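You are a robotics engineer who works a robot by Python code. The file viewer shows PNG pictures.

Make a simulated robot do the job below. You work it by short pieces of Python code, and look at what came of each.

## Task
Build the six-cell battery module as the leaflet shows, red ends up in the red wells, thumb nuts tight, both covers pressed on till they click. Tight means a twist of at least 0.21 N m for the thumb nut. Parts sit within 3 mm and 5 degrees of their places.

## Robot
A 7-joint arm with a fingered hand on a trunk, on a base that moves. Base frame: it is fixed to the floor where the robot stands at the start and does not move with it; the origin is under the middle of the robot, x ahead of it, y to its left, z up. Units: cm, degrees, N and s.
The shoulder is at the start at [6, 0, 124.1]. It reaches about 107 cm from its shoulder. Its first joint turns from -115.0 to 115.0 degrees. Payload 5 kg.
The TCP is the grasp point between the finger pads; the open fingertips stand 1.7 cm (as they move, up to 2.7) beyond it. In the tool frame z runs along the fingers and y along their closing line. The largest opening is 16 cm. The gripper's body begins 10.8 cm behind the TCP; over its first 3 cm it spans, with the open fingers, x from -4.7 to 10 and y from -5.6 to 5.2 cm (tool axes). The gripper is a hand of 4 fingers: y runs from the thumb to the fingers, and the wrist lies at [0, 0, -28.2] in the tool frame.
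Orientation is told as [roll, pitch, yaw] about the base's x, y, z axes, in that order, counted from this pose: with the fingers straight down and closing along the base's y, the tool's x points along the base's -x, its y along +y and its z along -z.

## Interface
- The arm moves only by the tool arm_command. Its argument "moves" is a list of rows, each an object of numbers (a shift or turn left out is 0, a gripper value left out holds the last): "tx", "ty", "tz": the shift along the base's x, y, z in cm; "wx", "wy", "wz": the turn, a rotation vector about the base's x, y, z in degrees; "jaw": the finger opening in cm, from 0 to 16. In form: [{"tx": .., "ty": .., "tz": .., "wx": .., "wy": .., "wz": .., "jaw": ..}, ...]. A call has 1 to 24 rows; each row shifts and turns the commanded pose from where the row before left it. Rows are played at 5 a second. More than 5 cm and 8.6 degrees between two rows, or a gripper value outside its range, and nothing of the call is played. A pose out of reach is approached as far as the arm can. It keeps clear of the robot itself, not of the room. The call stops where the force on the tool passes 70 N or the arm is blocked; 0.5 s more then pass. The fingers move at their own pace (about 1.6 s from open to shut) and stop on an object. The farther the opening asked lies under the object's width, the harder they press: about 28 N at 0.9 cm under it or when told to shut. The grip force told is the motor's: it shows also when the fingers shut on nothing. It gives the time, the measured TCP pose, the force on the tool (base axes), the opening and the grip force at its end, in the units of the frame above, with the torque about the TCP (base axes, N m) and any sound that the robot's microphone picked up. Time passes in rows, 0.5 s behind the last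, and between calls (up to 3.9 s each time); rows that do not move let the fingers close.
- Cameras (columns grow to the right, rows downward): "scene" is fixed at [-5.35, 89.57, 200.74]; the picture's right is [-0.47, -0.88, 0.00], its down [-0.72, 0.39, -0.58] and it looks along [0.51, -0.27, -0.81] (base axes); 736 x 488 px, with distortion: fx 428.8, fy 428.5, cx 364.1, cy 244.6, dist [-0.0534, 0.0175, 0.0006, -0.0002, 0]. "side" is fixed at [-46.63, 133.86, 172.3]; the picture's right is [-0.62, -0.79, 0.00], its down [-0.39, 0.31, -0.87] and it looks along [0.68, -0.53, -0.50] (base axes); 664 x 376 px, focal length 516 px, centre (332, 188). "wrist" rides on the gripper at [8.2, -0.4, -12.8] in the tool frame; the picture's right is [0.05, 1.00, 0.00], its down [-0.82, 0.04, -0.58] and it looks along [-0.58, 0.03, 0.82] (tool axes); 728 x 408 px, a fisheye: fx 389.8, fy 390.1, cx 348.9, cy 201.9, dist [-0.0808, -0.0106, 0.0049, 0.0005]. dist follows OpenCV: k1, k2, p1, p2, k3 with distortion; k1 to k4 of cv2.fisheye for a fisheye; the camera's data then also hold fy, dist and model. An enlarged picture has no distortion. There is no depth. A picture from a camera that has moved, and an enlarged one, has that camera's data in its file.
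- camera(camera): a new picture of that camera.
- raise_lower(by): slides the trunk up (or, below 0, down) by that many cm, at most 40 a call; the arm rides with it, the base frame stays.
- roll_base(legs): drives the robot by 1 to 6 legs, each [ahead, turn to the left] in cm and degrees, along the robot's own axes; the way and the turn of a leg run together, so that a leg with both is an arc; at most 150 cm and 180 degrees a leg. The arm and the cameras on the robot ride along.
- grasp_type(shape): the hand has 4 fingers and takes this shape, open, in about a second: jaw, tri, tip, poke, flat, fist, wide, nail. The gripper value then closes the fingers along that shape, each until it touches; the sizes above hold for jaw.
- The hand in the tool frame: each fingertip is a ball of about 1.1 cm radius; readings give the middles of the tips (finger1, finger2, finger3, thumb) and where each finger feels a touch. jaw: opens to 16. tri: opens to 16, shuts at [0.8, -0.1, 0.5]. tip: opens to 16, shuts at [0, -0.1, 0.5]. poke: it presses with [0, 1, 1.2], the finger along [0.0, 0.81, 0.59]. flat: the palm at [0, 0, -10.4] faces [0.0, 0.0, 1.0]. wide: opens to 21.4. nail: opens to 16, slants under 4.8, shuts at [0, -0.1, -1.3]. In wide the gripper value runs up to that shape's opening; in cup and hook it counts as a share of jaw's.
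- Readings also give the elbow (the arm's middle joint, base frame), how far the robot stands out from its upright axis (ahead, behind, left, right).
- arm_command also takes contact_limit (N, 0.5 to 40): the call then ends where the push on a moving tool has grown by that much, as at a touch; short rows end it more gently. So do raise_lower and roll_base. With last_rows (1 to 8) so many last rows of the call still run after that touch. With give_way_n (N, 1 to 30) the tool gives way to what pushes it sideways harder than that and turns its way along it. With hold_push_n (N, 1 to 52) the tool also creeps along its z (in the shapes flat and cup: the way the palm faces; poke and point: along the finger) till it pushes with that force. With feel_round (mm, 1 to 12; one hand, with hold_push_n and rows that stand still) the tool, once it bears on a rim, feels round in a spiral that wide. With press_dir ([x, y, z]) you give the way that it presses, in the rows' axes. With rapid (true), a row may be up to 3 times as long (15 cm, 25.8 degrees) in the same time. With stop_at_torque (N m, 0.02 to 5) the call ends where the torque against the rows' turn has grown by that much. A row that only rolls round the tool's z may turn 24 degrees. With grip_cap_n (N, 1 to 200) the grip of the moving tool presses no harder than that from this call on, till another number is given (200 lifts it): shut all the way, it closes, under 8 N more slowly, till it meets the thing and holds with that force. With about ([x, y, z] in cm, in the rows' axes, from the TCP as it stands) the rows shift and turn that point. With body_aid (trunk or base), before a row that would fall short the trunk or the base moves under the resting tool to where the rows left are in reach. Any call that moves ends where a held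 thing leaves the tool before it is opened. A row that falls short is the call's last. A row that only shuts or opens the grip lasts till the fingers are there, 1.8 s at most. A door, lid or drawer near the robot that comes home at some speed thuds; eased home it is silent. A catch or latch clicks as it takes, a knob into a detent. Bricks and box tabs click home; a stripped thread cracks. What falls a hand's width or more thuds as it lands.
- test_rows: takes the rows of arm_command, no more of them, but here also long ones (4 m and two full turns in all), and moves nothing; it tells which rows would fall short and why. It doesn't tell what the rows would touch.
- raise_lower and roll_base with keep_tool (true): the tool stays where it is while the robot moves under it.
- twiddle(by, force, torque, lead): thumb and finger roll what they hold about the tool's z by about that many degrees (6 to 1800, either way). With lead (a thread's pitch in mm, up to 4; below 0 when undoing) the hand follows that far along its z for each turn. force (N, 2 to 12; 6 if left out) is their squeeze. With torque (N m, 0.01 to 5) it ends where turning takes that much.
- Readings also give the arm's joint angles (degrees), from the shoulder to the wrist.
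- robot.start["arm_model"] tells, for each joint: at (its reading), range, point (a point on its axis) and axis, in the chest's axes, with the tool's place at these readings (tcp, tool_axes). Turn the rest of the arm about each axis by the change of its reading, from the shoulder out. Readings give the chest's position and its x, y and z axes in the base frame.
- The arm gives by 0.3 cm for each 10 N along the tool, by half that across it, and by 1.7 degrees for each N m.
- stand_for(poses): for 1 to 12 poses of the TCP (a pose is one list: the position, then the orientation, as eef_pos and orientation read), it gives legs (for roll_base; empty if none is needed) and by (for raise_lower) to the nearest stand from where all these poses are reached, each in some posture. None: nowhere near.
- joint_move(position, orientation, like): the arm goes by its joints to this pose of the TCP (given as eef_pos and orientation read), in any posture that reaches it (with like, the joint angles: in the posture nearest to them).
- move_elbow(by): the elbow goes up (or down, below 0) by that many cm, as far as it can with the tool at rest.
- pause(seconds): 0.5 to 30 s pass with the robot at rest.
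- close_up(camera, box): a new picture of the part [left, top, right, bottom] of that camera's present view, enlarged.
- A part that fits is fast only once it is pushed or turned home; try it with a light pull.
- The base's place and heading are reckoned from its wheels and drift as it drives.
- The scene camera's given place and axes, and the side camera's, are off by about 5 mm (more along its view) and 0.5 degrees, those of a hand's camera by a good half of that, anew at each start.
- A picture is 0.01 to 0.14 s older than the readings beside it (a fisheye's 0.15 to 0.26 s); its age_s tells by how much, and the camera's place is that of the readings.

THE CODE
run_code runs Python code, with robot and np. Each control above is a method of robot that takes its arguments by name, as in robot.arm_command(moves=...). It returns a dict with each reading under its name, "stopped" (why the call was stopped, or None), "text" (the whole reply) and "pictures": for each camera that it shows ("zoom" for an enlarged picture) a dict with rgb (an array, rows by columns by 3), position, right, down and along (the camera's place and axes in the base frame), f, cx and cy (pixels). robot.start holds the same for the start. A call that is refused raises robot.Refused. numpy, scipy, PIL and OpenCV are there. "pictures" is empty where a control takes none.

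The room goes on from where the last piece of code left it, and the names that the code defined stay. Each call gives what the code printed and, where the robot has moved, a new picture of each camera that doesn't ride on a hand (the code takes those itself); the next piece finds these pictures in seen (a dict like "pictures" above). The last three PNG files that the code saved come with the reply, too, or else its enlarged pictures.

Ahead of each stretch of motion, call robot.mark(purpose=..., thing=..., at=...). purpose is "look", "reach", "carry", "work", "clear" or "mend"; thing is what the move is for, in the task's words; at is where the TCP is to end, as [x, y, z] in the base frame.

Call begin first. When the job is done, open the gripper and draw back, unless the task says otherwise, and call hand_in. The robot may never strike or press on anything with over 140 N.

Request:
begin()

```text
The code runs in /workdir/runs/start0.
time_s: 0.0
eef_pos: [45.79, 4.82, 114.8]
orientation: [0.1, -0.1, 0.0]
contact_force: [-0.1, 0.0, -0.1]
moment: [-0.02, 0.02, 0.0]
finger_gap: 16.0
grip_force: 0.0
shape: jaw
fingertips: [[2.93, 9.05, 0.75], [0.06, 8.98, 0.66], [-3.02, 9.03, 0.74], [-0.04, -9.23, 0.46]]
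joint angles: [-21.0, 2.5, -14.6, 123.0, -16.6, 64.0, -101.4]
elbow: [11.66, 0.88, 162.6]
trunk travel left (down, up): [-85.0, 14.0]
robot x, y, heading: [-0.29, 0.47, 0.1]
stands out: [51.2, 30.2, 34.5, 34.5]
chest position: [0.06, 0.07, 124.14]
chest axes: [[1.0, 0.0, 0.0], [0.0, 1.0, -0.0001], [0.0, 0.0001, 1.0]]
at 0 s; pictures: scene, side
```

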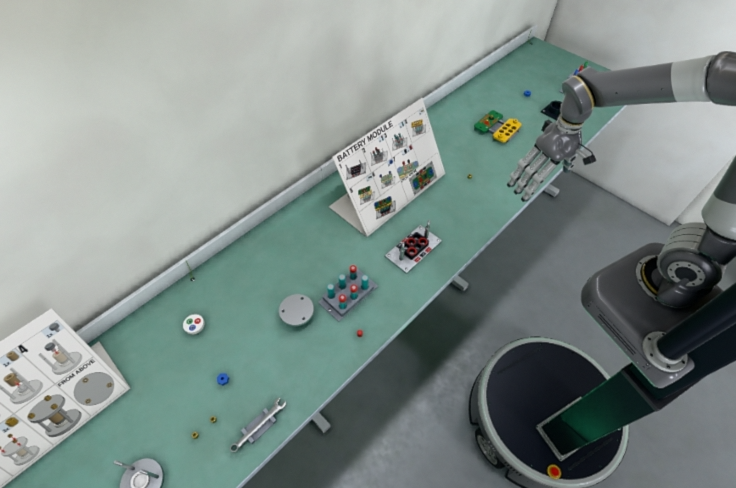

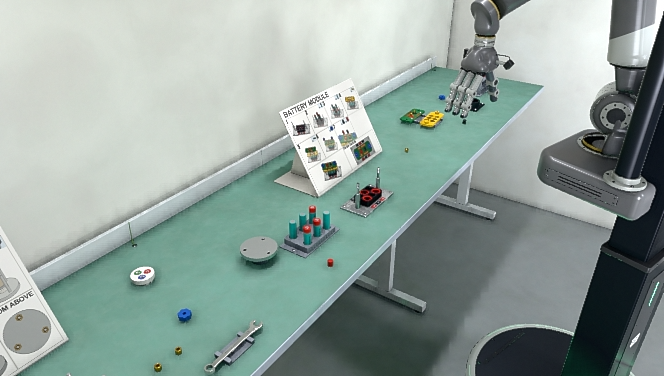

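```python
import json
print(robot.start.keys())
print({k:v for k,v in robot.start.items() if k not in ('pictures','text')})
from PIL import Image
def save(p,name):
    Image.fromarray(p['rgb']).save(name)
r=robot.close_up(camera='scene',box=[325,90,455,240]); z1=r['pictures']['zoom']; save(z1,'a.png')
print({k:v for k,v in z1.items() if k!='rgb'}, z1['rgb'].shape)
r=robot.close_up(camera='side',box=[270,70,390,200]); z2=r['pictures']['zoom']; save(z2,'b.png')
```

```text
dict_keys(['stopped', 'text', 'time_s', 'eef_pos', 'orientation', 'contact_force', 'moment', 'finger_gap', 'grip_force', 'shape', 'fingertips', 'joint angles', 'elbow', 'trunk travel left (down, up)', 'robot x, y, heading', 'stands out', 'chest position', 'chest axes', 'pictures', 'arm_model'])
{'stopped': None, 'time_s': 0.0, 'eef_pos': [45.79, 4.82, 114.8], 'orientation': [0.1, -0.1, 0.0], 'contact_force': [-0.1, 0.0, -0.1], 'moment': [-0.02, 0.02, 0.0], 'finger_gap': 16.0, 'grip_force': 0.0, 'shape': 'jaw', 'fingertips': [[2.93, 9.05, 0.75], [0.06, 8.98, 0.66], [-3.02, 9.03, 0.74], [-0.04, -9.23, 0.46]], 'joint angles': [-21.0, 2.5, -14.6, 123.0, -16.6, 64.0, -101.4], 'elbow': [11.66, 0.88, 162.6], 'trunk travel left (down, up)': [-85.0, 14.0], 'robot x, y, heading': [-0.29, 0.47, 0.1], 'stands out': [51.2, 30.2, 34.5, 34.5], 'chest position': [0.06, 0.07, 124.14], 'chest axes': [[1.0, 0.0, 0.0], [0.0, 1.0, -0.0001], [0.0, 0.0001, 1.0]], 'arm_model': {'at': [-21.03, 2.52, -14.6, 122.96, -16.58, 63.97, -101.36], 'range': [[-112.0, 112.0], [-18.0, 155.0], [-147.0, 147.0], [2.0, 147.0], [-164.0, 164.0], [-164.0, 164.0], [-172.0, 172.0]], 'point': [[6.0, -0.01, -9.99], [6.0, -0.01, 0.01], [6.47, 0.17, 11.6], [11.51, 1.04, 38.49], [23.98, 2.4, 34.43], [45.65, 4.67, 18.94], [45.65, 4.67, 11.94]], 'axis': [[0.0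, 0.0001, -1.0], [-0.3588, 0.9334, 0.0001], [0.041, 0.0157, 0.999], [-0.1121, 0.9936, -0.011], [0.8108, 0.085, -0.5792], [0.1706, 0.849, -0.5002], [0.0001, -0.0001, -1.0]], 'slides': [False, False, False, False, False, False, False], 'tcp': [45.65, 4.67, -9.23], 'tool_axes': [[-1.0, 0.0, -0.0001], [0.0, 1.0, -0.0001], [0.0001, -0.0001, -1.0]]}}
{'position': array([ -5.35,  89.57, 200.74]), 'right': array([-0.4731, -0.881 ,  0.    ]), 'down': array([-0.7176,  0.3853, -0.5802]), 'along': array([ 0.5112, -0.2745, -0.8145]), 'f': 1375.4, 'cx': 283.9, 'cy': 501.0, 'age_s': 0.107} (486, 736, 3)
at 0 s; pictures: a.png, b.png
```

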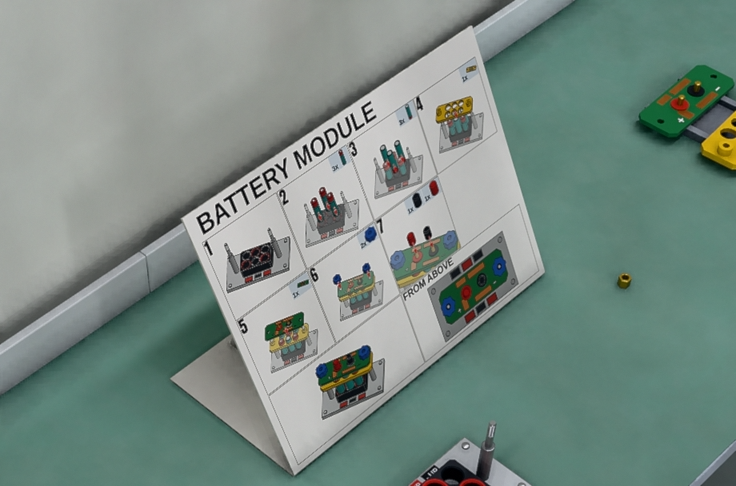

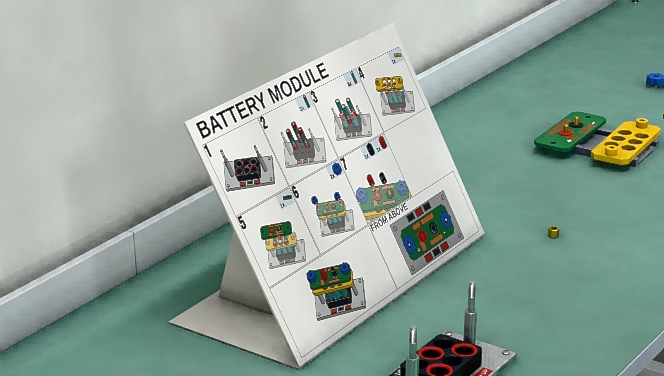

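```python
def zoom(cam,box,name=None):
    r=robot.close_up(camera=cam,box=box); z=r['pictures']['zoom']
    if name: save(z,name)
    return z
zoom('scene',[335,135,395,185],'a.png')
zoom('scene',[380,100,440,160],'b.png')
zoom('scene',[380,150,445,200],'c.png')
```

```text
at 0 s; pictures: a.png, b.png, c.png
```

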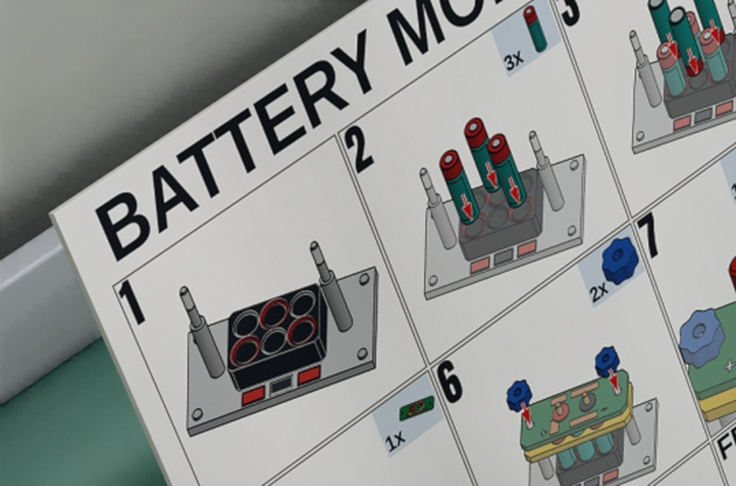

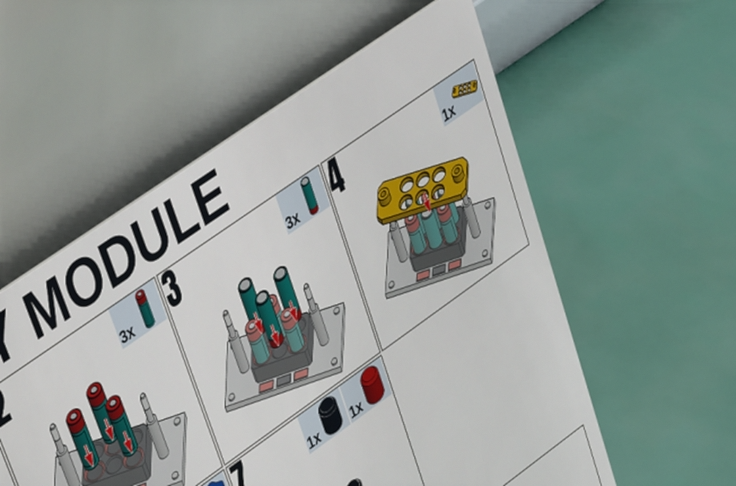

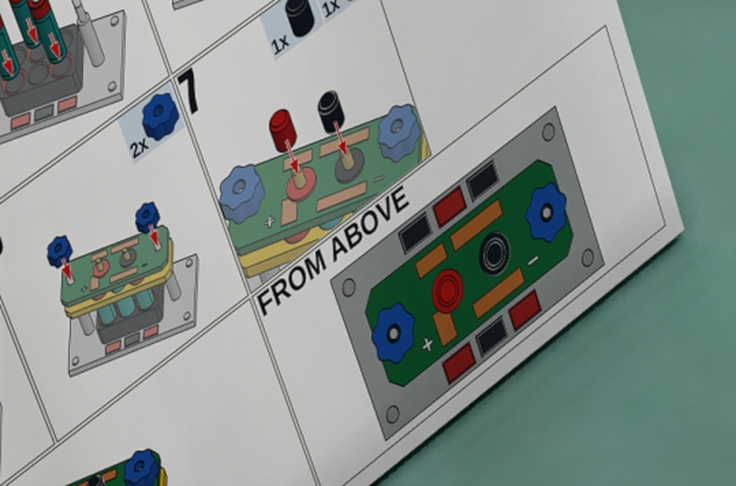

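```python
zA=zoom('scene',[380,215,450,280],'a.png')
zB=zoom('scene',[310,255,390,345],'b.png')
zC=zoom('scene',[460,55,600,185],'c.png')
```

```text
at 0 s; pictures: a.png, b.png, c.png
```

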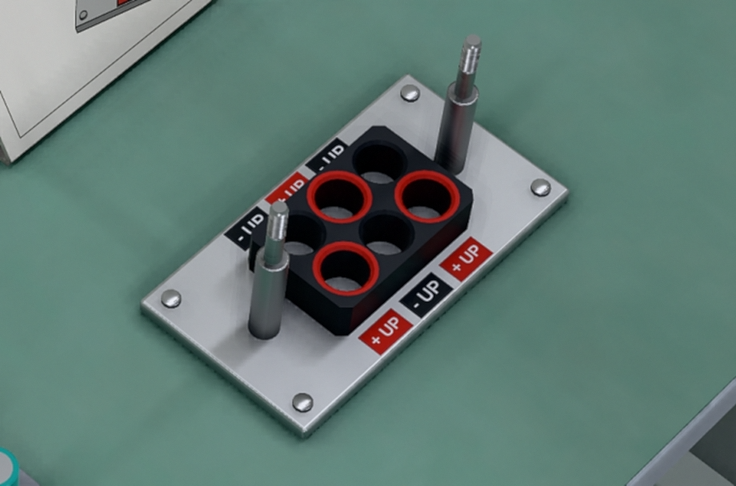

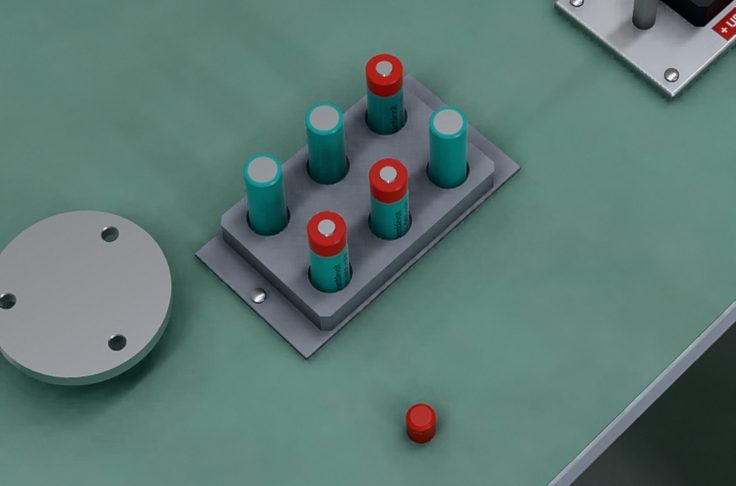

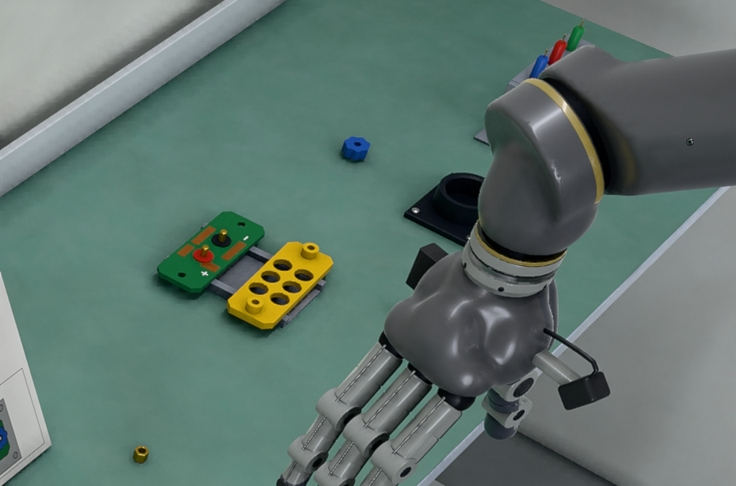

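```python
zD=zoom('scene',[160,250,260,400],'a.png')
zE=zoom('side',[380,50,550,170],'b.png')
zF=zoom('scene',[100,360,300,488],'c.png')
```

```text
at 0 s; pictures: a.png, b.png, c.png
```

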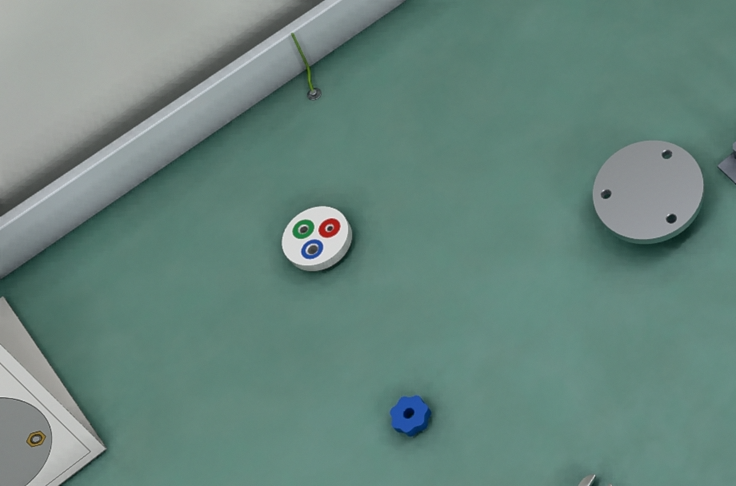

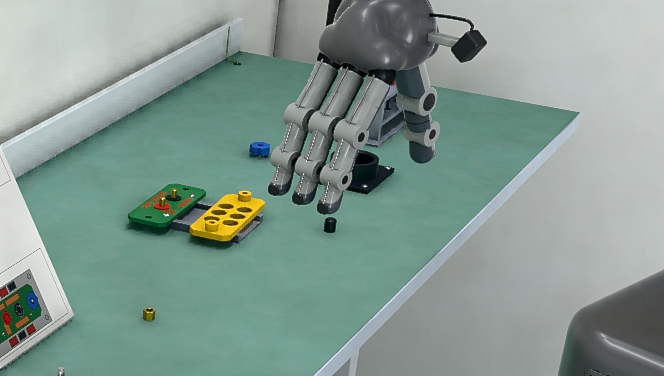

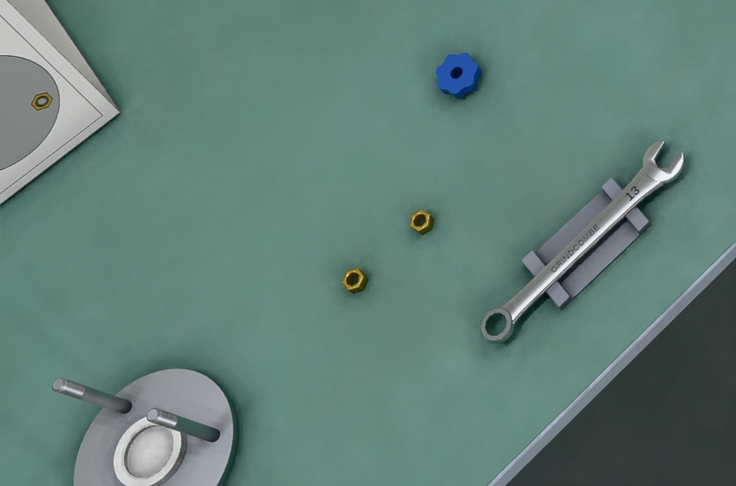

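```python
import cv2
def ray(p,u,v):
    f=p['f']; 
    if 'dist' in p and p.get('dist') is not None:
        K=np.array([[f,0,p['cx']],[0,p.get('fy',f),p['cy']],[0,0,1.]])
        pt=np.array([[[u,v]]],float)
        if 'fish' in str(p.get('model','')):
            q=cv2.fisheye.undistortPoints(pt,K,np.array(p['dist'],float))[0,0]
        else:
            q=cv2.undistortPoints(pt,K,np.array(p['dist'],float))[0,0]
        x,y=q
    else:
        x=(u-p['cx'])/f; y=(v-p['cy'])/f
    d=np.array(p['along'])+x*np.array(p['right'])+y*np.array(p['down'])
    return np.array(p['position'],float), d/np.linalg.norm(d)
def proj(p,X):
    X=np.atleast_2d(np.array(X,float))-np.array(p['position'])
    c=np.stack([X@np.array(p['right']),X@np.array(p['down']),X@np.array(p['along'])],1)
    f=p['f']
    if 'dist' in p and p.get('dist') is not None:
        K=np.array([[f,0,p['cx']],[0,p.get('fy',f),p['cy']],[0,0,1.]])
        if 'fish' in str(p.get('model','')):
            q,_=cv2.fisheye.projectPoints(c[None],np.zeros(3),np.zeros(3),K,np.array(p['dist'],float))
        else:
            q,_=cv2.projectPoints(c,np.zeros(3),np.zeros(3),K,np.array(p['dist'],float))
        return q.reshape(-1,2)
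    return np.stack([p['cx']+f*c[:,0]/c[:,2],p['cy']+f*c[:,1]/c[:,2]],1)
def onz(p,u,v,z):
    o,d=ray(p,u,v); return o+d*(z-o[2])/d[2]
def tri(obs):
    A=np.zeros((3,3)); b=np.zeros(3); rs=[]
    for p,u,v in obs:
        o,d=ray(p,u,v); M=np.eye(3)-np.outer(d,d); A+=M; b+=M@o; rs.append((o,M))
    X=np.linalg.solve(A,b)
    return X,[round(float(np.linalg.norm(M@(X-o))),2) for o,M in rs]
np.set_printoptions(precision=2,suppress=True,linewidth=160)
S0=robot.start['pictures']
for k,p in S0.items(): print(k,{a:b for a,b in p.items() if a!='rgb'})
sA=zoom('side',[335,160,400,220],'a.png')
sB=zoom('side',[275,195,345,272],'b.png')
sC=zoom('side',[395,88,475,135],'c.png')
```

```text
scene {'position': array([ -5.35,  89.57, 200.74]), 'right': array([-0.47, -0.88,  0.  ]), 'down': array([-0.72,  0.39, -0.58]), 'along': array([ 0.51, -0.27, -0.81]), 'f': 428.8, 'cx': 364.1, 'cy': 244.6, 'fy': 428.5, 'dist': array([-0.05,  0.02,  0.  , -0.  ,  0.  ]), 'model': 'radial', 'age_s': 0.107}
wrist {'position': array([ 37.67,   4.33, 127.63]), 'right': array([-0.05,  1.  , -0.  ]), 'down': array([0.81, 0.04, 0.58]), 'along': array([ 0.58,  0.03, -0.82]), 'f': 389.8, 'cx': 348.9, 'cy': 201.9, 'fy': 390.1, 'dist': array([-0.08, -0.01,  0.  ,  0.  ]), 'model': 'fisheye', 'age_s': 0.226}
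side {'position': array([-46.63, 133.86, 172.3 ]), 'right': array([-0.62, -0.79,  0.  ]), 'down': array([-0.39,  0.31, -0.87]), 'along': array([ 0.68, -0.53, -0.5 ]), 'f': 516.5, 'cx': 332.0, 'cy': 188.0, 'age_s': 0.097}
at 0 s; pictures: a.png, b.png, c.png
```

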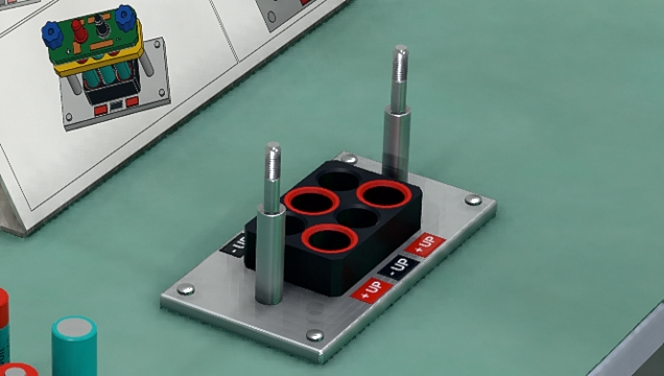

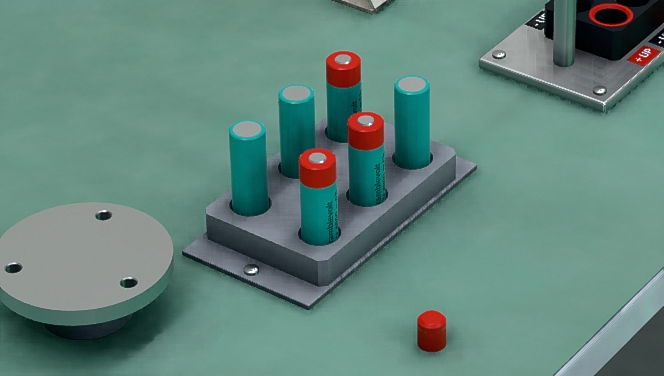

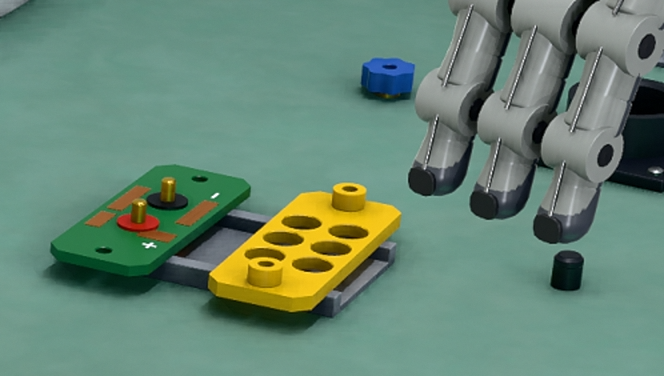

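```python
def show(n,obs):
    X,e=tri(obs); print(n,X,e); return X
P={}
for n,a,b in [('postL',(279,206),(273,147)),('postR',(472,40),(401,49)),('rivNL',(302,402),(314,335)),('rivFL',(171,298),(185,289)),('rivNR',(541,187),(473,200)),('rivFR',(409,92),(348,158)),('wNL',(346,267),(330,238)),('wFM',(338,196),(311,201)),('wNR',(427,195),(384,193))]:
    P[n]=show(n,[(zA,*a),(sA,*b)])
for n,a,b in [('cNL',(327,228),(317,158)),('cNM',(388,175),(366,120)),('cNR',(448,121),(412,84)),('cFL',(262,169),(247,129)),('cFM',(324,117),(296,93)),('cFR',(384,68),(343,59)),('redcap',(421,415),(431,317)),('trayriv',(258,295),(250,269))]:
    P[n]=show(n,[(zB,*a),(sB,*b)])
for n,a,b in [('yL',(255,302),(264,264)),('yR',(310,248),(349,189)),('gL',(182,275),(103,250)),('gR',(241,223),(199,179)),('nutR',(357,144),(389,67))]:
    P[n]=show(n,[(zC,*a),(sC,*b)])
w=robot.camera(camera='wrist')['pictures']['wrist']; save(w,'a.png')
```

```text
postL [55.83 43.56 95.7 ] [0.22, 0.22]
postR [59.18 32.13 95.99] [0.24, 0.24]
rivNL [51.58 44.3  87.37] [0.23, 0.23]
rivFL [58.77 46.48 87.3 ] [0.26, 0.26]
rivNR [56.05 29.38 87.55] [0.27, 0.27]
rivFR [63.16 31.71 87.69] [0.3, 0.3]
wNL [55.41 39.98 89.46] [0.23, 0.23]
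wFM [58.72 38.33 89.47] [0.24, 0.24]
wNR [56.89 35.   89.59] [0.25, 0.25]
cNL [48.94 67.61 93.42] [0.2, 0.2]
cNM [50.15 63.35 93.59] [0.18, 0.18]
cNR [51.62 58.94 93.54] [0.18, 0.18]
cFL [53.74 69.07 93.43] [0.17, 0.17]
cFM [55.08 64.72 93.45] [0.19, 0.19]
cFR [56.3  60.44 93.51] [0.21, 0.21]
redcap [39.44 67.05 87.91] [0.15, 0.15]
trayriv [50.42 71.4  86.66] [0.19, 0.19]
yL [ 85.38 -19.16  90.47] [0.46, 0.46]
yR [ 89.36 -29.94  90.75] [0.43, 0.43]
gL [ 93.7  -16.05  89.32] [0.51, 0.51]
gR [ 97.78 -27.49  89.3 ] [0.48, 0.48]
nutR [102.58 -48.34  89.77] [0.53, 0.53]
at 0 s; pictures: a.png
```

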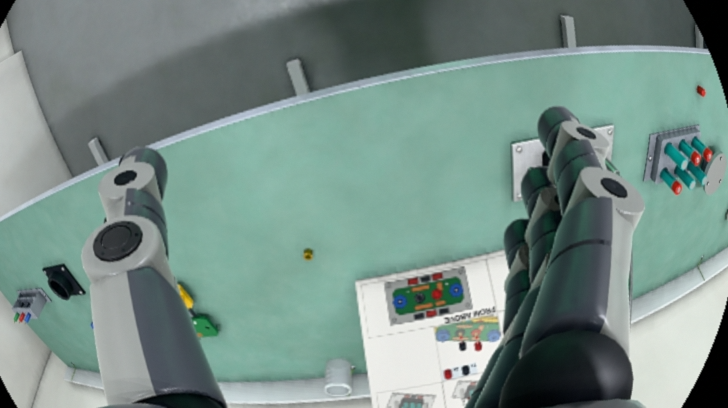

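```python
sc=S0['scene']; sd=S0['side']
th=np.radians(16.4); U=np.array([np.cos(th),np.sin(th),0]); V=np.array([-np.sin(th),np.cos(th),0])
def uv(X): return np.array([X@U,X@V,X[2]])
for n,X in P.items(): print(n,uv(X))
for n,a,b in [('lfTL',(182,218),(185,120)),('lfTR',(471,27),(394,24)),('lfBL',(295,474),(300,367)),('lfBR',(544,271),(484,233))]:
    X,e=tri([(z1,*a),(z2,*b)]); print(n,X,uv(X),e)
X,e=tri([(sc,223,378),(sd,184,314)]); print('nutL',X,uv(X),e)
X=onz(sC,567,259,88.6); print('black',X,uv(X))
for q in [(240,487),(400,332),(560,172)]: print('edge',uv(onz(sc,*q,86.5)))
for q in [(466,290),(327,431),(556,195)]: print('foot',uv(onz(sc,*q,2)))
for q in [(424,308),(495,216)]: print('foot',uv(onz(sd,*q,2)))
X,e=tri([(sc,470,177),(sd,406,150)]); print('brass',X,uv(X),e)
zoom('scene',[440,200,736,488],'a.png')
zoom('side',[400,100,664,376],'b.png')
```

```text
postL [65.86 26.02 95.7 ]
postR [65.85 14.11 95.99]
rivNL [61.98 27.93 87.37]
rivFL [69.5  27.99 87.3 ]
rivNR [62.07 12.36 87.55]
rivFR [69.54 12.59 87.69]
wNL [64.44 22.71 89.46]
wFM [67.15 20.19 89.47]
wNR [64.46 17.51 89.59]
cNL [66.04 51.05 93.42]
cNM [66.   46.61 93.59]
cNR [66.16 41.97 93.54]
cFL [71.05 51.08 93.43]
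cFM [71.11 46.54 93.45]
cFR [71.08 42.09 93.51]
redcap [56.77 53.19 87.91]
trayriv [68.53 54.26 86.66]
yL [ 76.49 -42.49  90.47]
yR [ 77.27 -53.95  90.75]
gL [ 85.36 -41.85  89.32]
gR [ 86.04 -53.98  89.3 ]
nutR [ 84.76 -75.33  89.77]
lfTL [ 82.73  53.31 112.82] [ 94.42  27.78 112.82] [0.36, 0.36]
lfTR [ 94.15  14.45 112.91] [ 94.4  -12.72 112.91] [0.36, 0.36]
lfBL [68.91 48.68 86.68] [79.85 27.24 86.68] [0.26, 0.26]
lfBR [80.43  9.99 87.47] [ 79.97 -13.12  87.47] [0.34, 0.34]
nutL [ 45.37 105.62  86.85] [73.34 88.52 86.85] [0.16, 0.16]
black [ 79.32 -35.4   88.6 ] [ 66.1  -56.36  88.6 ]
edge [ 48.61 100.54  86.5 ]
edge [48.98 44.54 86.5 ]
edge [ 50.1  -46.02  86.5 ]
foot [ 61.83 -29.73   2.  ]
foot [61.01 69.91  2.  ]
foot [  63.5  -124.69    2.  ]
foot [ 64.49 -32.67   2.  ]
foot [  65.96 -129.71    2.  ]
brass [74.08  3.66 88.24] [ 72.1  -17.4   88.24] [0.56, 0.56]
at 0 s; pictures: a.png, b.png
```

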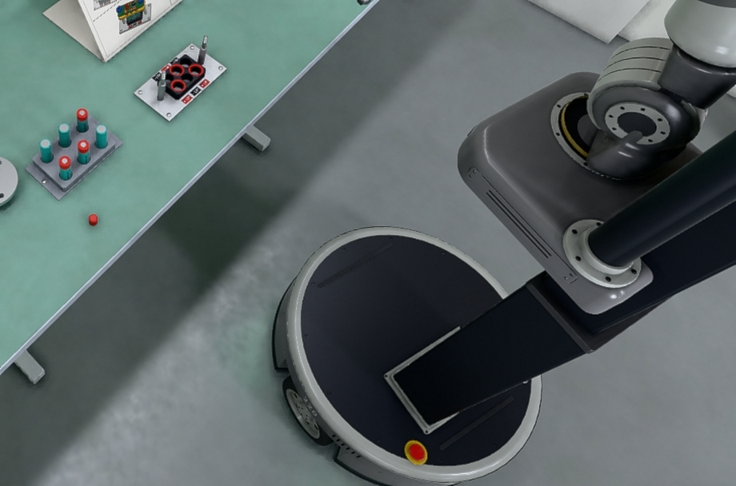

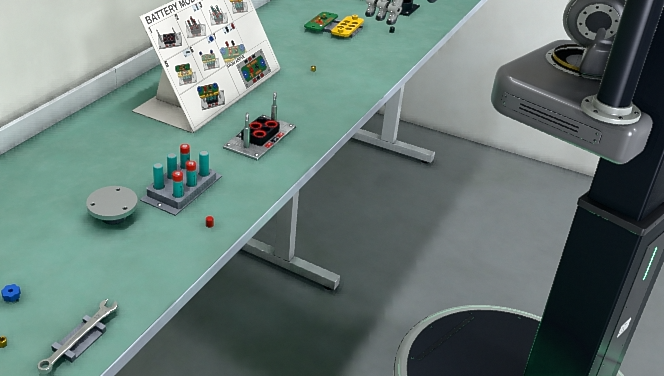

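```python
def brief(r):
    print({k:r.get(k) for k in ['stopped','time_s','eef_pos','orientation','contact_force','moment','finger_gap','grip_force','fingertips','joint angles']})
    t=r['text']
    for l in t.split('\n'):
        if not any(l.startswith(k) for k in ['time_s','eef_pos','orientation','contact_force','moment','finger_gap','grip_force','shape','fingertips','joint angles','elbow','trunk','robot x','stands out','chest']): print('  >',l)
robot.mark(purpose='reach',thing='cell, red end up',at=[56.3,60.4,93.3])
r=robot.roll_base(legs=[[25,20]]); print(r['text'])
r=robot.grasp_type(shape='tip'); print(r['text'])
W=[]
def wpic(name=None):
    rr=robot.camera(camera='wrist'); p=rr['pictures']['wrist']; 
    if name: save(p,name)
    return p
w1=wpic('a.png'); print({a:b for a,b in w1.items() if a!='rgb'})
```

```text
time_s: 2.0
eef_pos: [65.29, 24.37, 114.88]
orientation: [0.0, 0.1, 20.2]
contact_force: [0.1, -0.1, 0.2]
moment: [-0.04, -0.01, -0.01]
finger_gap: 16.0
grip_force: 0.1
shape: jaw
fingertips: [[3.02, 8.97, 0.59], [-0.03, 8.98, 0.64], [-3.05, 9.05, 0.62], [-0.04, -9.23, 0.46]]
joint angles: [-21.0, 2.5, -14.6, 122.9, -16.6, 64.0, -101.3]
elbow: [34.58, 9.07, 162.69]
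trunk travel left (down, up): [-85.0, 14.0]
robot x, y, heading: [24.26, 3.93, 20.2]
stands out: [51.3, 30.2, 34.5, 34.5]
chest position: [24.23, 4.12, 124.07]
chest axes: [[0.9389, 0.3442, -0.0006], [-0.3442, 0.9389, -0.0002], [0.0005, 0.0004, 1.0]]
time_s: 3.0
eef_pos: [65.24, 24.34, 114.91]
orientation: [0.0, 0.1, 20.2]
contact_force: [-0.1, 0.7, 0.0]
moment: [0.01, 0.0, 0.01]
finger_gap: 16.0
grip_force: 0.1
shape: tip
fingertips: [[2.97, 11.97, -1.11], [-0.03, 8.98, 0.64], [-2.89, 12.02, -1.09], [0.05, -9.27, 0.43]]
joint angles: [-21.0, 2.5, -14.6, 122.9, -16.6, 64.0, -101.3]
elbow: [34.58, 9.07, 162.69]
trunk travel left (down, up): [-85.0, 14.0]
robot x, y, heading: [24.26, 3.93, 20.2]
stands out: [51.2, 30.2, 34.5, 34.5]
chest position: [24.18, 4.08, 124.07]
chest axes: [[0.9389, 0.3442, 0.0], [-0.3442, 0.9389, -0.0001], [0.0, 0.0001, 1.0]]
{'position': array([ 57.93,  21.14, 127.59]), 'right': array([-0.39,  0.92,  0.  ]), 'down': array([0.75, 0.32, 0.58]), 'along': array([ 0.53,  0.23, -0.82]), 'f': 389.8, 'cx': 348.9, 'cy': 201.9, 'fy': 390.1, 'dist': array([-0.08, -0.01,  0.  ,  0.  ]), 'model': 'fisheye', 'age_s': 0.212}
at 3 s; pictures: scene, side, a.png
```

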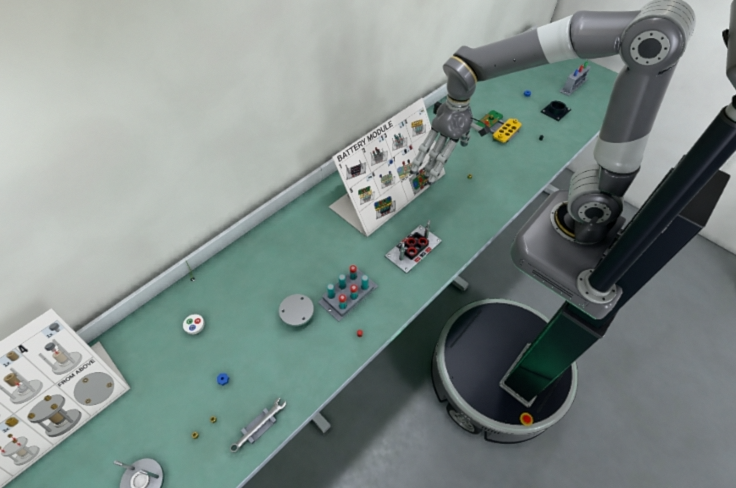

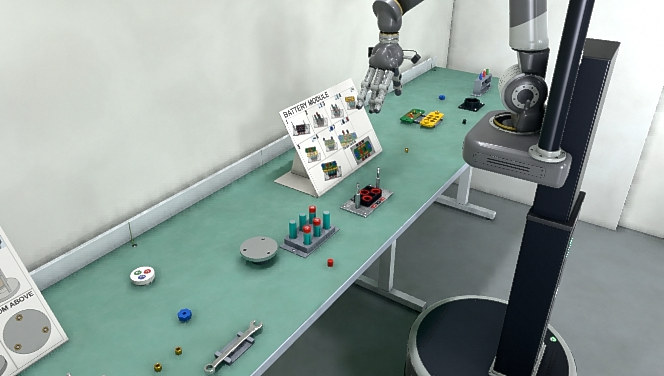

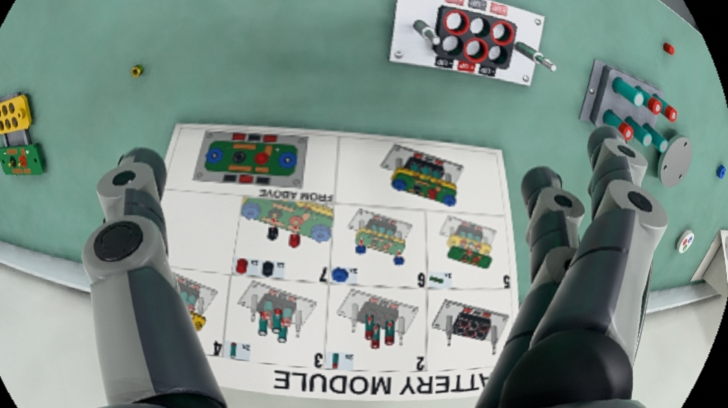

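```python
wa=zoom('wrist',[380,0,570,100],'a.png')
wb=zoom('wrist',[560,30,720,170],'b.png')
wc=zoom('wrist',[170,115,520,290]); Image.fromarray(wc['rgb'][::-1,::-1]).save('c.png')
np.set_printoptions(precision=3)
for p in (w1,wa,wb): print({a:b for a,b in p.items() if a!='rgb'},p['rgb'].shape)
```

```text
{'position': array([ 57.93,  21.14, 127.59]), 'right': array([-0.394,  0.919,  0.   ]), 'down': array([0.751, 0.321, 0.577]), 'along': array([ 0.53 ,  0.228, -0.817]), 'f': 389.8, 'cx': 348.9, 'cy': 201.9, 'fy': 390.1, 'dist': array([-0.081, -0.011,  0.005,  0.001]), 'model': 'fisheye', 'age_s': 0.212} (408, 728, 3)
{'position': array([ 57.93,  21.14, 127.59]), 'right': array([-0.394,  0.919,  0.   ]), 'down': array([0.751, 0.321, 0.577]), 'along': array([ 0.53 ,  0.228, -0.817]), 'f': 1039.8, 'cx': -85.6, 'cy': 874.9, 'age_s': 0.212} (728, 728, 3)
{'position': array([ 57.93,  21.14, 127.59]), 'right': array([-0.394,  0.919,  0.   ]), 'down': array([0.751, 0.321, 0.577]), 'along': array([ 0.53 ,  0.228, -0.817]), 'f': 355.1, 'cx': -33.6, 'cy': 761.3, 'age_s': 0.212} (728, 728, 3)
at 3 s; pictures: a.png, b.png, c.png
```

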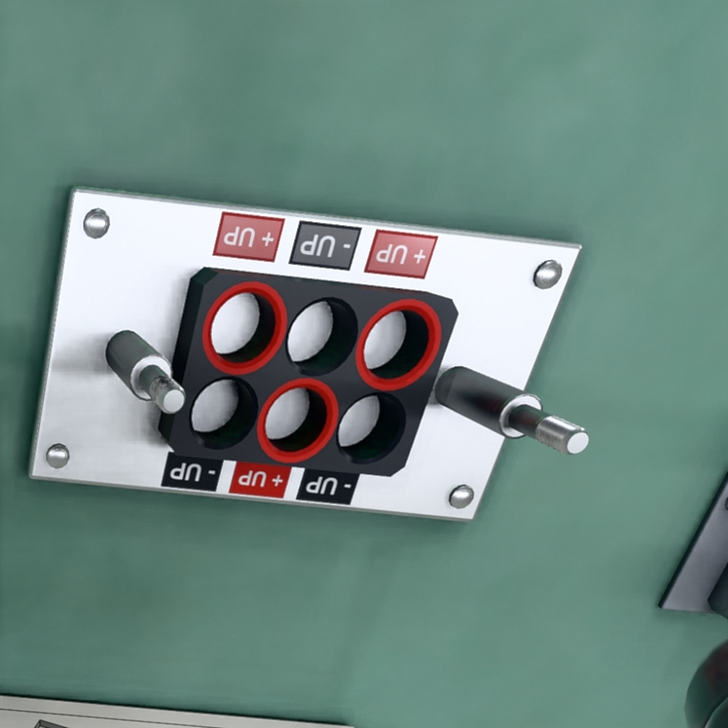

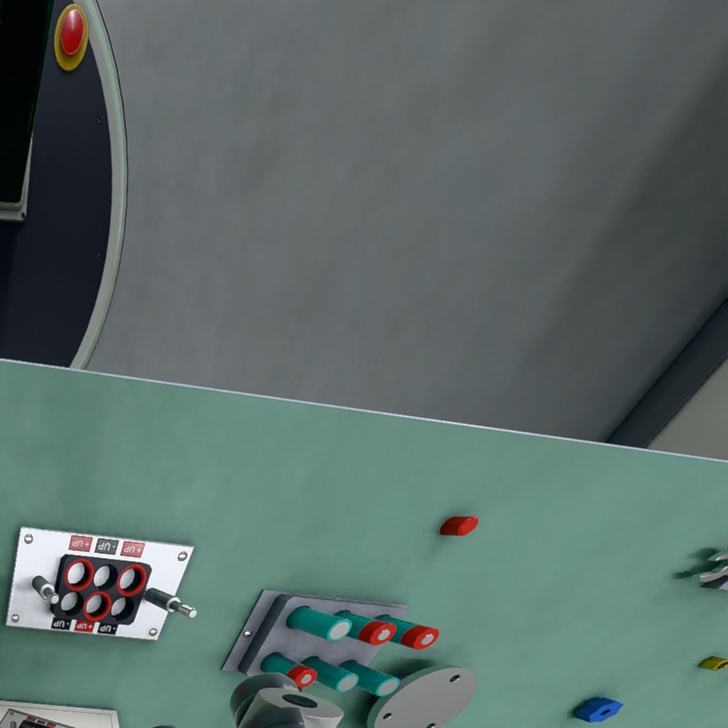

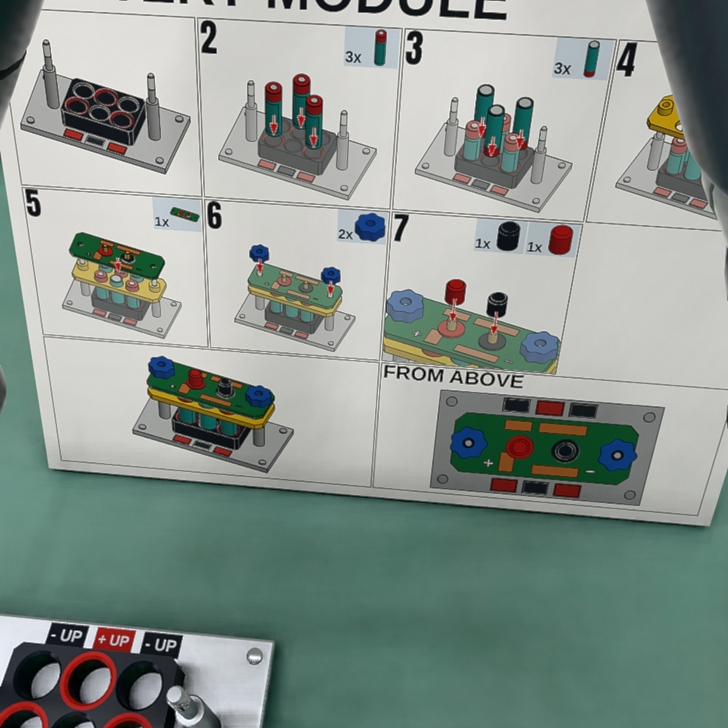

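```python
from scipy.spatial.transform import Rotation as Rot
from scipy.optimize import least_squares
from scipy.ndimage import map_coordinates, gaussian_filter
R0=np.diag([-1.,1,-1])
def Rof(o): return Rot.from_euler('xyz',o,degrees=True).as_matrix()@R0
def oof(R): return Rot.from_matrix(R@R0.T).as_euler('xyz',degrees=True)
last=r
class St: pass
st=St(); st.p=np.array([65.27,24.36,114.89]); st.R=Rof([0.0,0.05,20.2]); st.jaw=16.
def sync(r=None):
    r=r or last
    st.p=np.array(r['eef_pos'],float); st.R=Rof(r['orientation'])
def plan(wps,step=4.0,rstep=7.5,ease=True,n=None,blend=1.5):
    # wps: list of (pos, orientation or None, jaw or None); rounded corners, eased speed
    ps=[st.p]; Rs=[st.R]; js=[st.jaw]
    for w in wps:
        ps.append(np.array(w[0],float))
        o=w[1] if len(w)>1 else None
        Rs.append(Rs[-1] if o is None else (np.array(o) if np.ndim(o)==2 else Rof(o)))
        js.append(js[-1] if len(w)<3 or w[2] is None else w[2])
    D=[];Q=[];J=[]
    for i in range(len(ps)-1):
        rv=Rot.from_matrix(Rs[i+1]@Rs[i].T).as_rotvec()
        L=max(np.linalg.norm(ps[i+1]-ps[i])/step,np.degrees(np.linalg.norm(rv))/rstep,1e-3)
        m=max(2,int(L*40))
        for t in np.linspace(0,1,m,endpoint=False):
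            D.append(ps[i]+(ps[i+1]-ps[i])*t); Q.append(Rot.from_rotvec(rv*t).as_matrix()@Rs[i]); J.append(js[i]+(js[i+1]-js[i])*t)
    D.append(ps[-1]);Q.append(Rs[-1]);J.append(js[-1])
    D=np.array(D); M=len(D)
    if len(wps)>1 and blend>0:
        k=int(40*blend/step)
        if k>0:
            E=D.copy()
            for i in range(M):
                kk=min(k,i,M-1-i); E[i]=D[i-kk:i+kk+1].mean(0)
            D=E
    L=(M-1)/40
    N=n or max(1,int(np.ceil(L+(1.5 if ease and L>1 else 0))))
    if ease and N>=3:
        wv=np.ones(N); wv[0]=0.55; wv[-1]=0.35
        if N>=5: wv[-2]=0.75
    else: wv=np.ones(N)
    s=np.concatenate([[0],np.cumsum(wv)/wv.sum()])*(M-1)
    idx=np.round(s).astype(int); rows=[]
    for a,b in zip(idx[:-1],idx[1:]):
        d=D[b]-D[a]; w=np.degrees(Rot.from_matrix(Q[b]@Q[a].T).as_rotvec())
        row=dict(tx=float(d[0]),ty=float(d[1]),tz=float(d[2]),wx=float(w[0]),wy=float(w[1]),wz=float(w[2]))
        if abs(js[-1]-js[0])>1e-6 or max(js)-min(js)>1e-6: row['jaw']=float(J[b])
        rows.append(row)
    return rows
LOG=[]
def play(rows,quiet=False,**kw):
    global last
    for i in range(0,len(rows),24):
        ch=rows[i:i+24]
        r=robot.arm_command(moves=ch,**kw); last=r
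        for w in ch:
            st.p=st.p+np.array([w.get('tx',0),w.get('ty',0),w.get('tz',0)])
            st.R=Rot.from_rotvec(np.radians([w.get('wx',0),w.get('wy',0),w.get('wz',0)])).as_matrix()@st.R
            if 'jaw' in w: st.jaw=w['jaw']
        dv=np.array(r['eef_pos'])-st.p; dr=np.degrees(Rot.from_matrix(Rof(r['orientation'])@st.R.T).as_rotvec())
        LOG.append((st.p.copy(),dv,dr,r))
        if not quiet: brief(r); print('  meas-cmd',dv,dr)
        if r['stopped'] or 'hold_push_n' in kw or 'give_way_n' in kw:
            sync(r)
            if r['stopped']: break
    return r
def go(wps,step=4.0,rstep=7.5,n=None,blend=1.5,ease=True,quiet=False,**kw):
    return play(plan(wps,step,rstep,ease,n,blend),quiet=quiet,**kw)
def wz(box,name=None):
    z=zoom('wrist',box,name); z['eef']=np.array(last['eef_pos']); z['ori']=np.array(last['orientation']); return z
YC=61.4
rows=plan([([56.3,60.4,103],[0,0,YC],3.4)])
print(len(rows)); print(robot.test_rows(moves=rows)['text'])
robot.mark(purpose='reach',thing='cell, red end up',at=[56.3,60.4,93.3])
r=play(rows)
w2=wpic('a.png'); print({a:b for a,b in w2.items() if a!='rgb'})
zoom('side',[265,130,375,260],'b.png')
zoom('scene',[290,190,420,330],'c.png')
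```

```text
12
every row is in reach
fingertips at the last pose, as now bent (base frame): [[44.4, 63.4, 104.1], [48.5, 64.6, 102.4], [47.3, 68.7, 104.1], [64.5, 55.8, 102.6]]
{'stopped': None, 'time_s': 6.2, 'eef_pos': [56.31, 60.35, 102.98], 'orientation': [-0.1, 0.0, 61.2], 'contact_force': [0.6, -0.1, 0.1], 'moment': [0.0, -0.01, 0.02], 'finger_gap': 3.35, 'grip_force': 0.1, 'fingertips': [[3.01, 12.45, -1.48], [0.03, 2.76, 0.61], [-3.0, 12.3, -1.3], [0.06, -3.09, 0.4]], 'joint angles': [-40.9, 37.9, 3.9, 90.1, -19.6, 60.9, -101.5]}
  > joints allow a turn about the tool's z of: [360.0, -90.0]
  meas-cmd [ 0.01 -0.05 -0.02] [-0.048 -0.088 -0.2  ]
{'position': array([ 52.79,  53.03, 115.75]), 'right': array([-0.9  ,  0.437, -0.002]), 'down': array([0.355, 0.735, 0.578]), 'along': array([ 0.254,  0.519, -0.816]), 'f': 389.8, 'cx': 348.9, 'cy': 201.9, 'fy': 390.1, 'dist': array([-0.081, -0.011,  0.005,  0.001]), 'model': 'fisheye', 'age_s': 0.231}
at 6 s; pictures: scene, side, a.png, b.png, c.png
```

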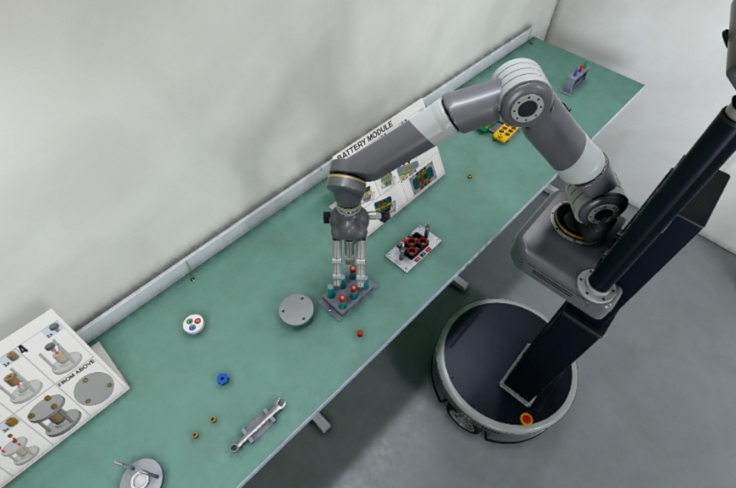

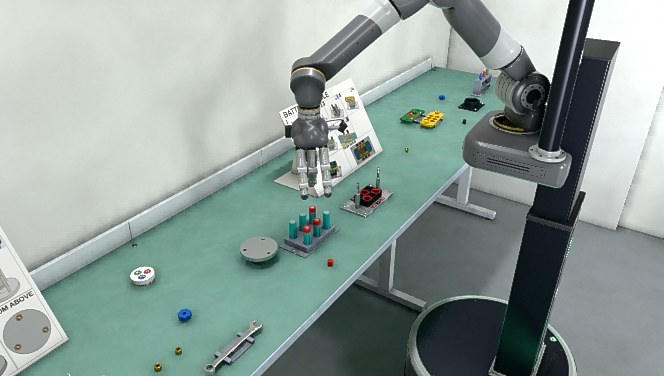

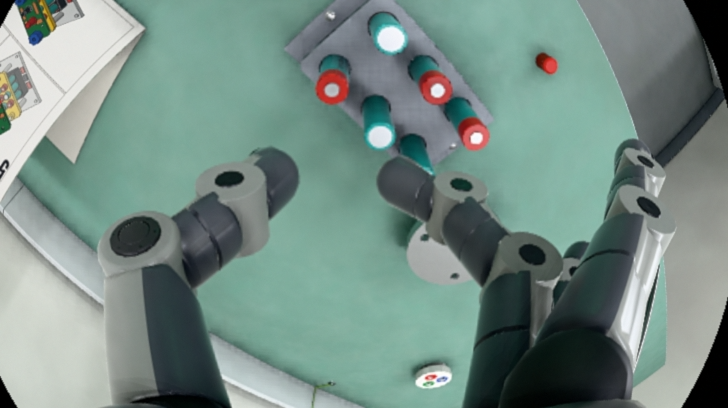

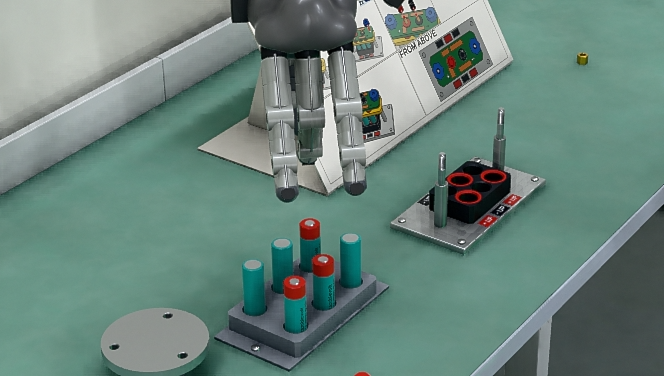

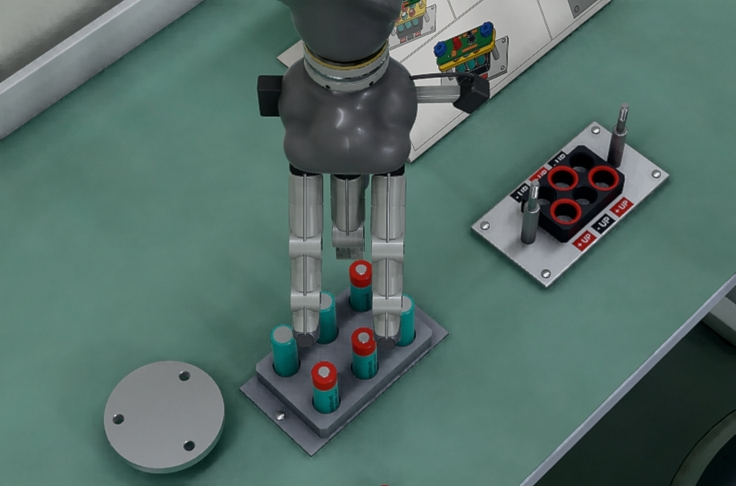

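```python
w2a=wz([300,5,500,170],'a.png')
w2b=wz([240,110,450,240],'b.png')
w2c=wz([520,40,575,90],'c.png')
for p in (w2a,w2b,w2c): print({a:b for a,b in p.items() if a in('f','cx','cy')},p['rgb'].shape)
def tool2base(r,x): return np.array(r['eef_pos'])+Rof(r['orientation'])@np.array(x)
for ft in last['fingertips']: print(proj(w2b,tool2base(last,ft)))
for n in ['cNL','cNM','cNR','cFL','cFM','cFR']: print(n,proj(w2a,P[n]))
```

```text
{'f': 1182.5, 'cx': 167.8, 'cy': 777.2} (728, 728, 3)
{'f': 1278.0, 'cx': 378.4, 'cy': 458.7} (728, 728, 3)
{'f': 2715.7, 'cx': -1339.6, 'cy': 1540.8} (728, 728, 3)
[[1667.791  271.961]]
[[607.807 376.196]]
[[1343.348  692.846]]
[[125.809 362.098]]
cNL [[638.535 607.62 ]]
cNM [[527.317 457.278]]
cNR [[376.082 273.019]]
cFL [[441.334 742.878]]
cFM [[315.029 611.332]]
cFR [[173.963 459.197]]
at 6 s; pictures: a.png, b.png, c.png
```

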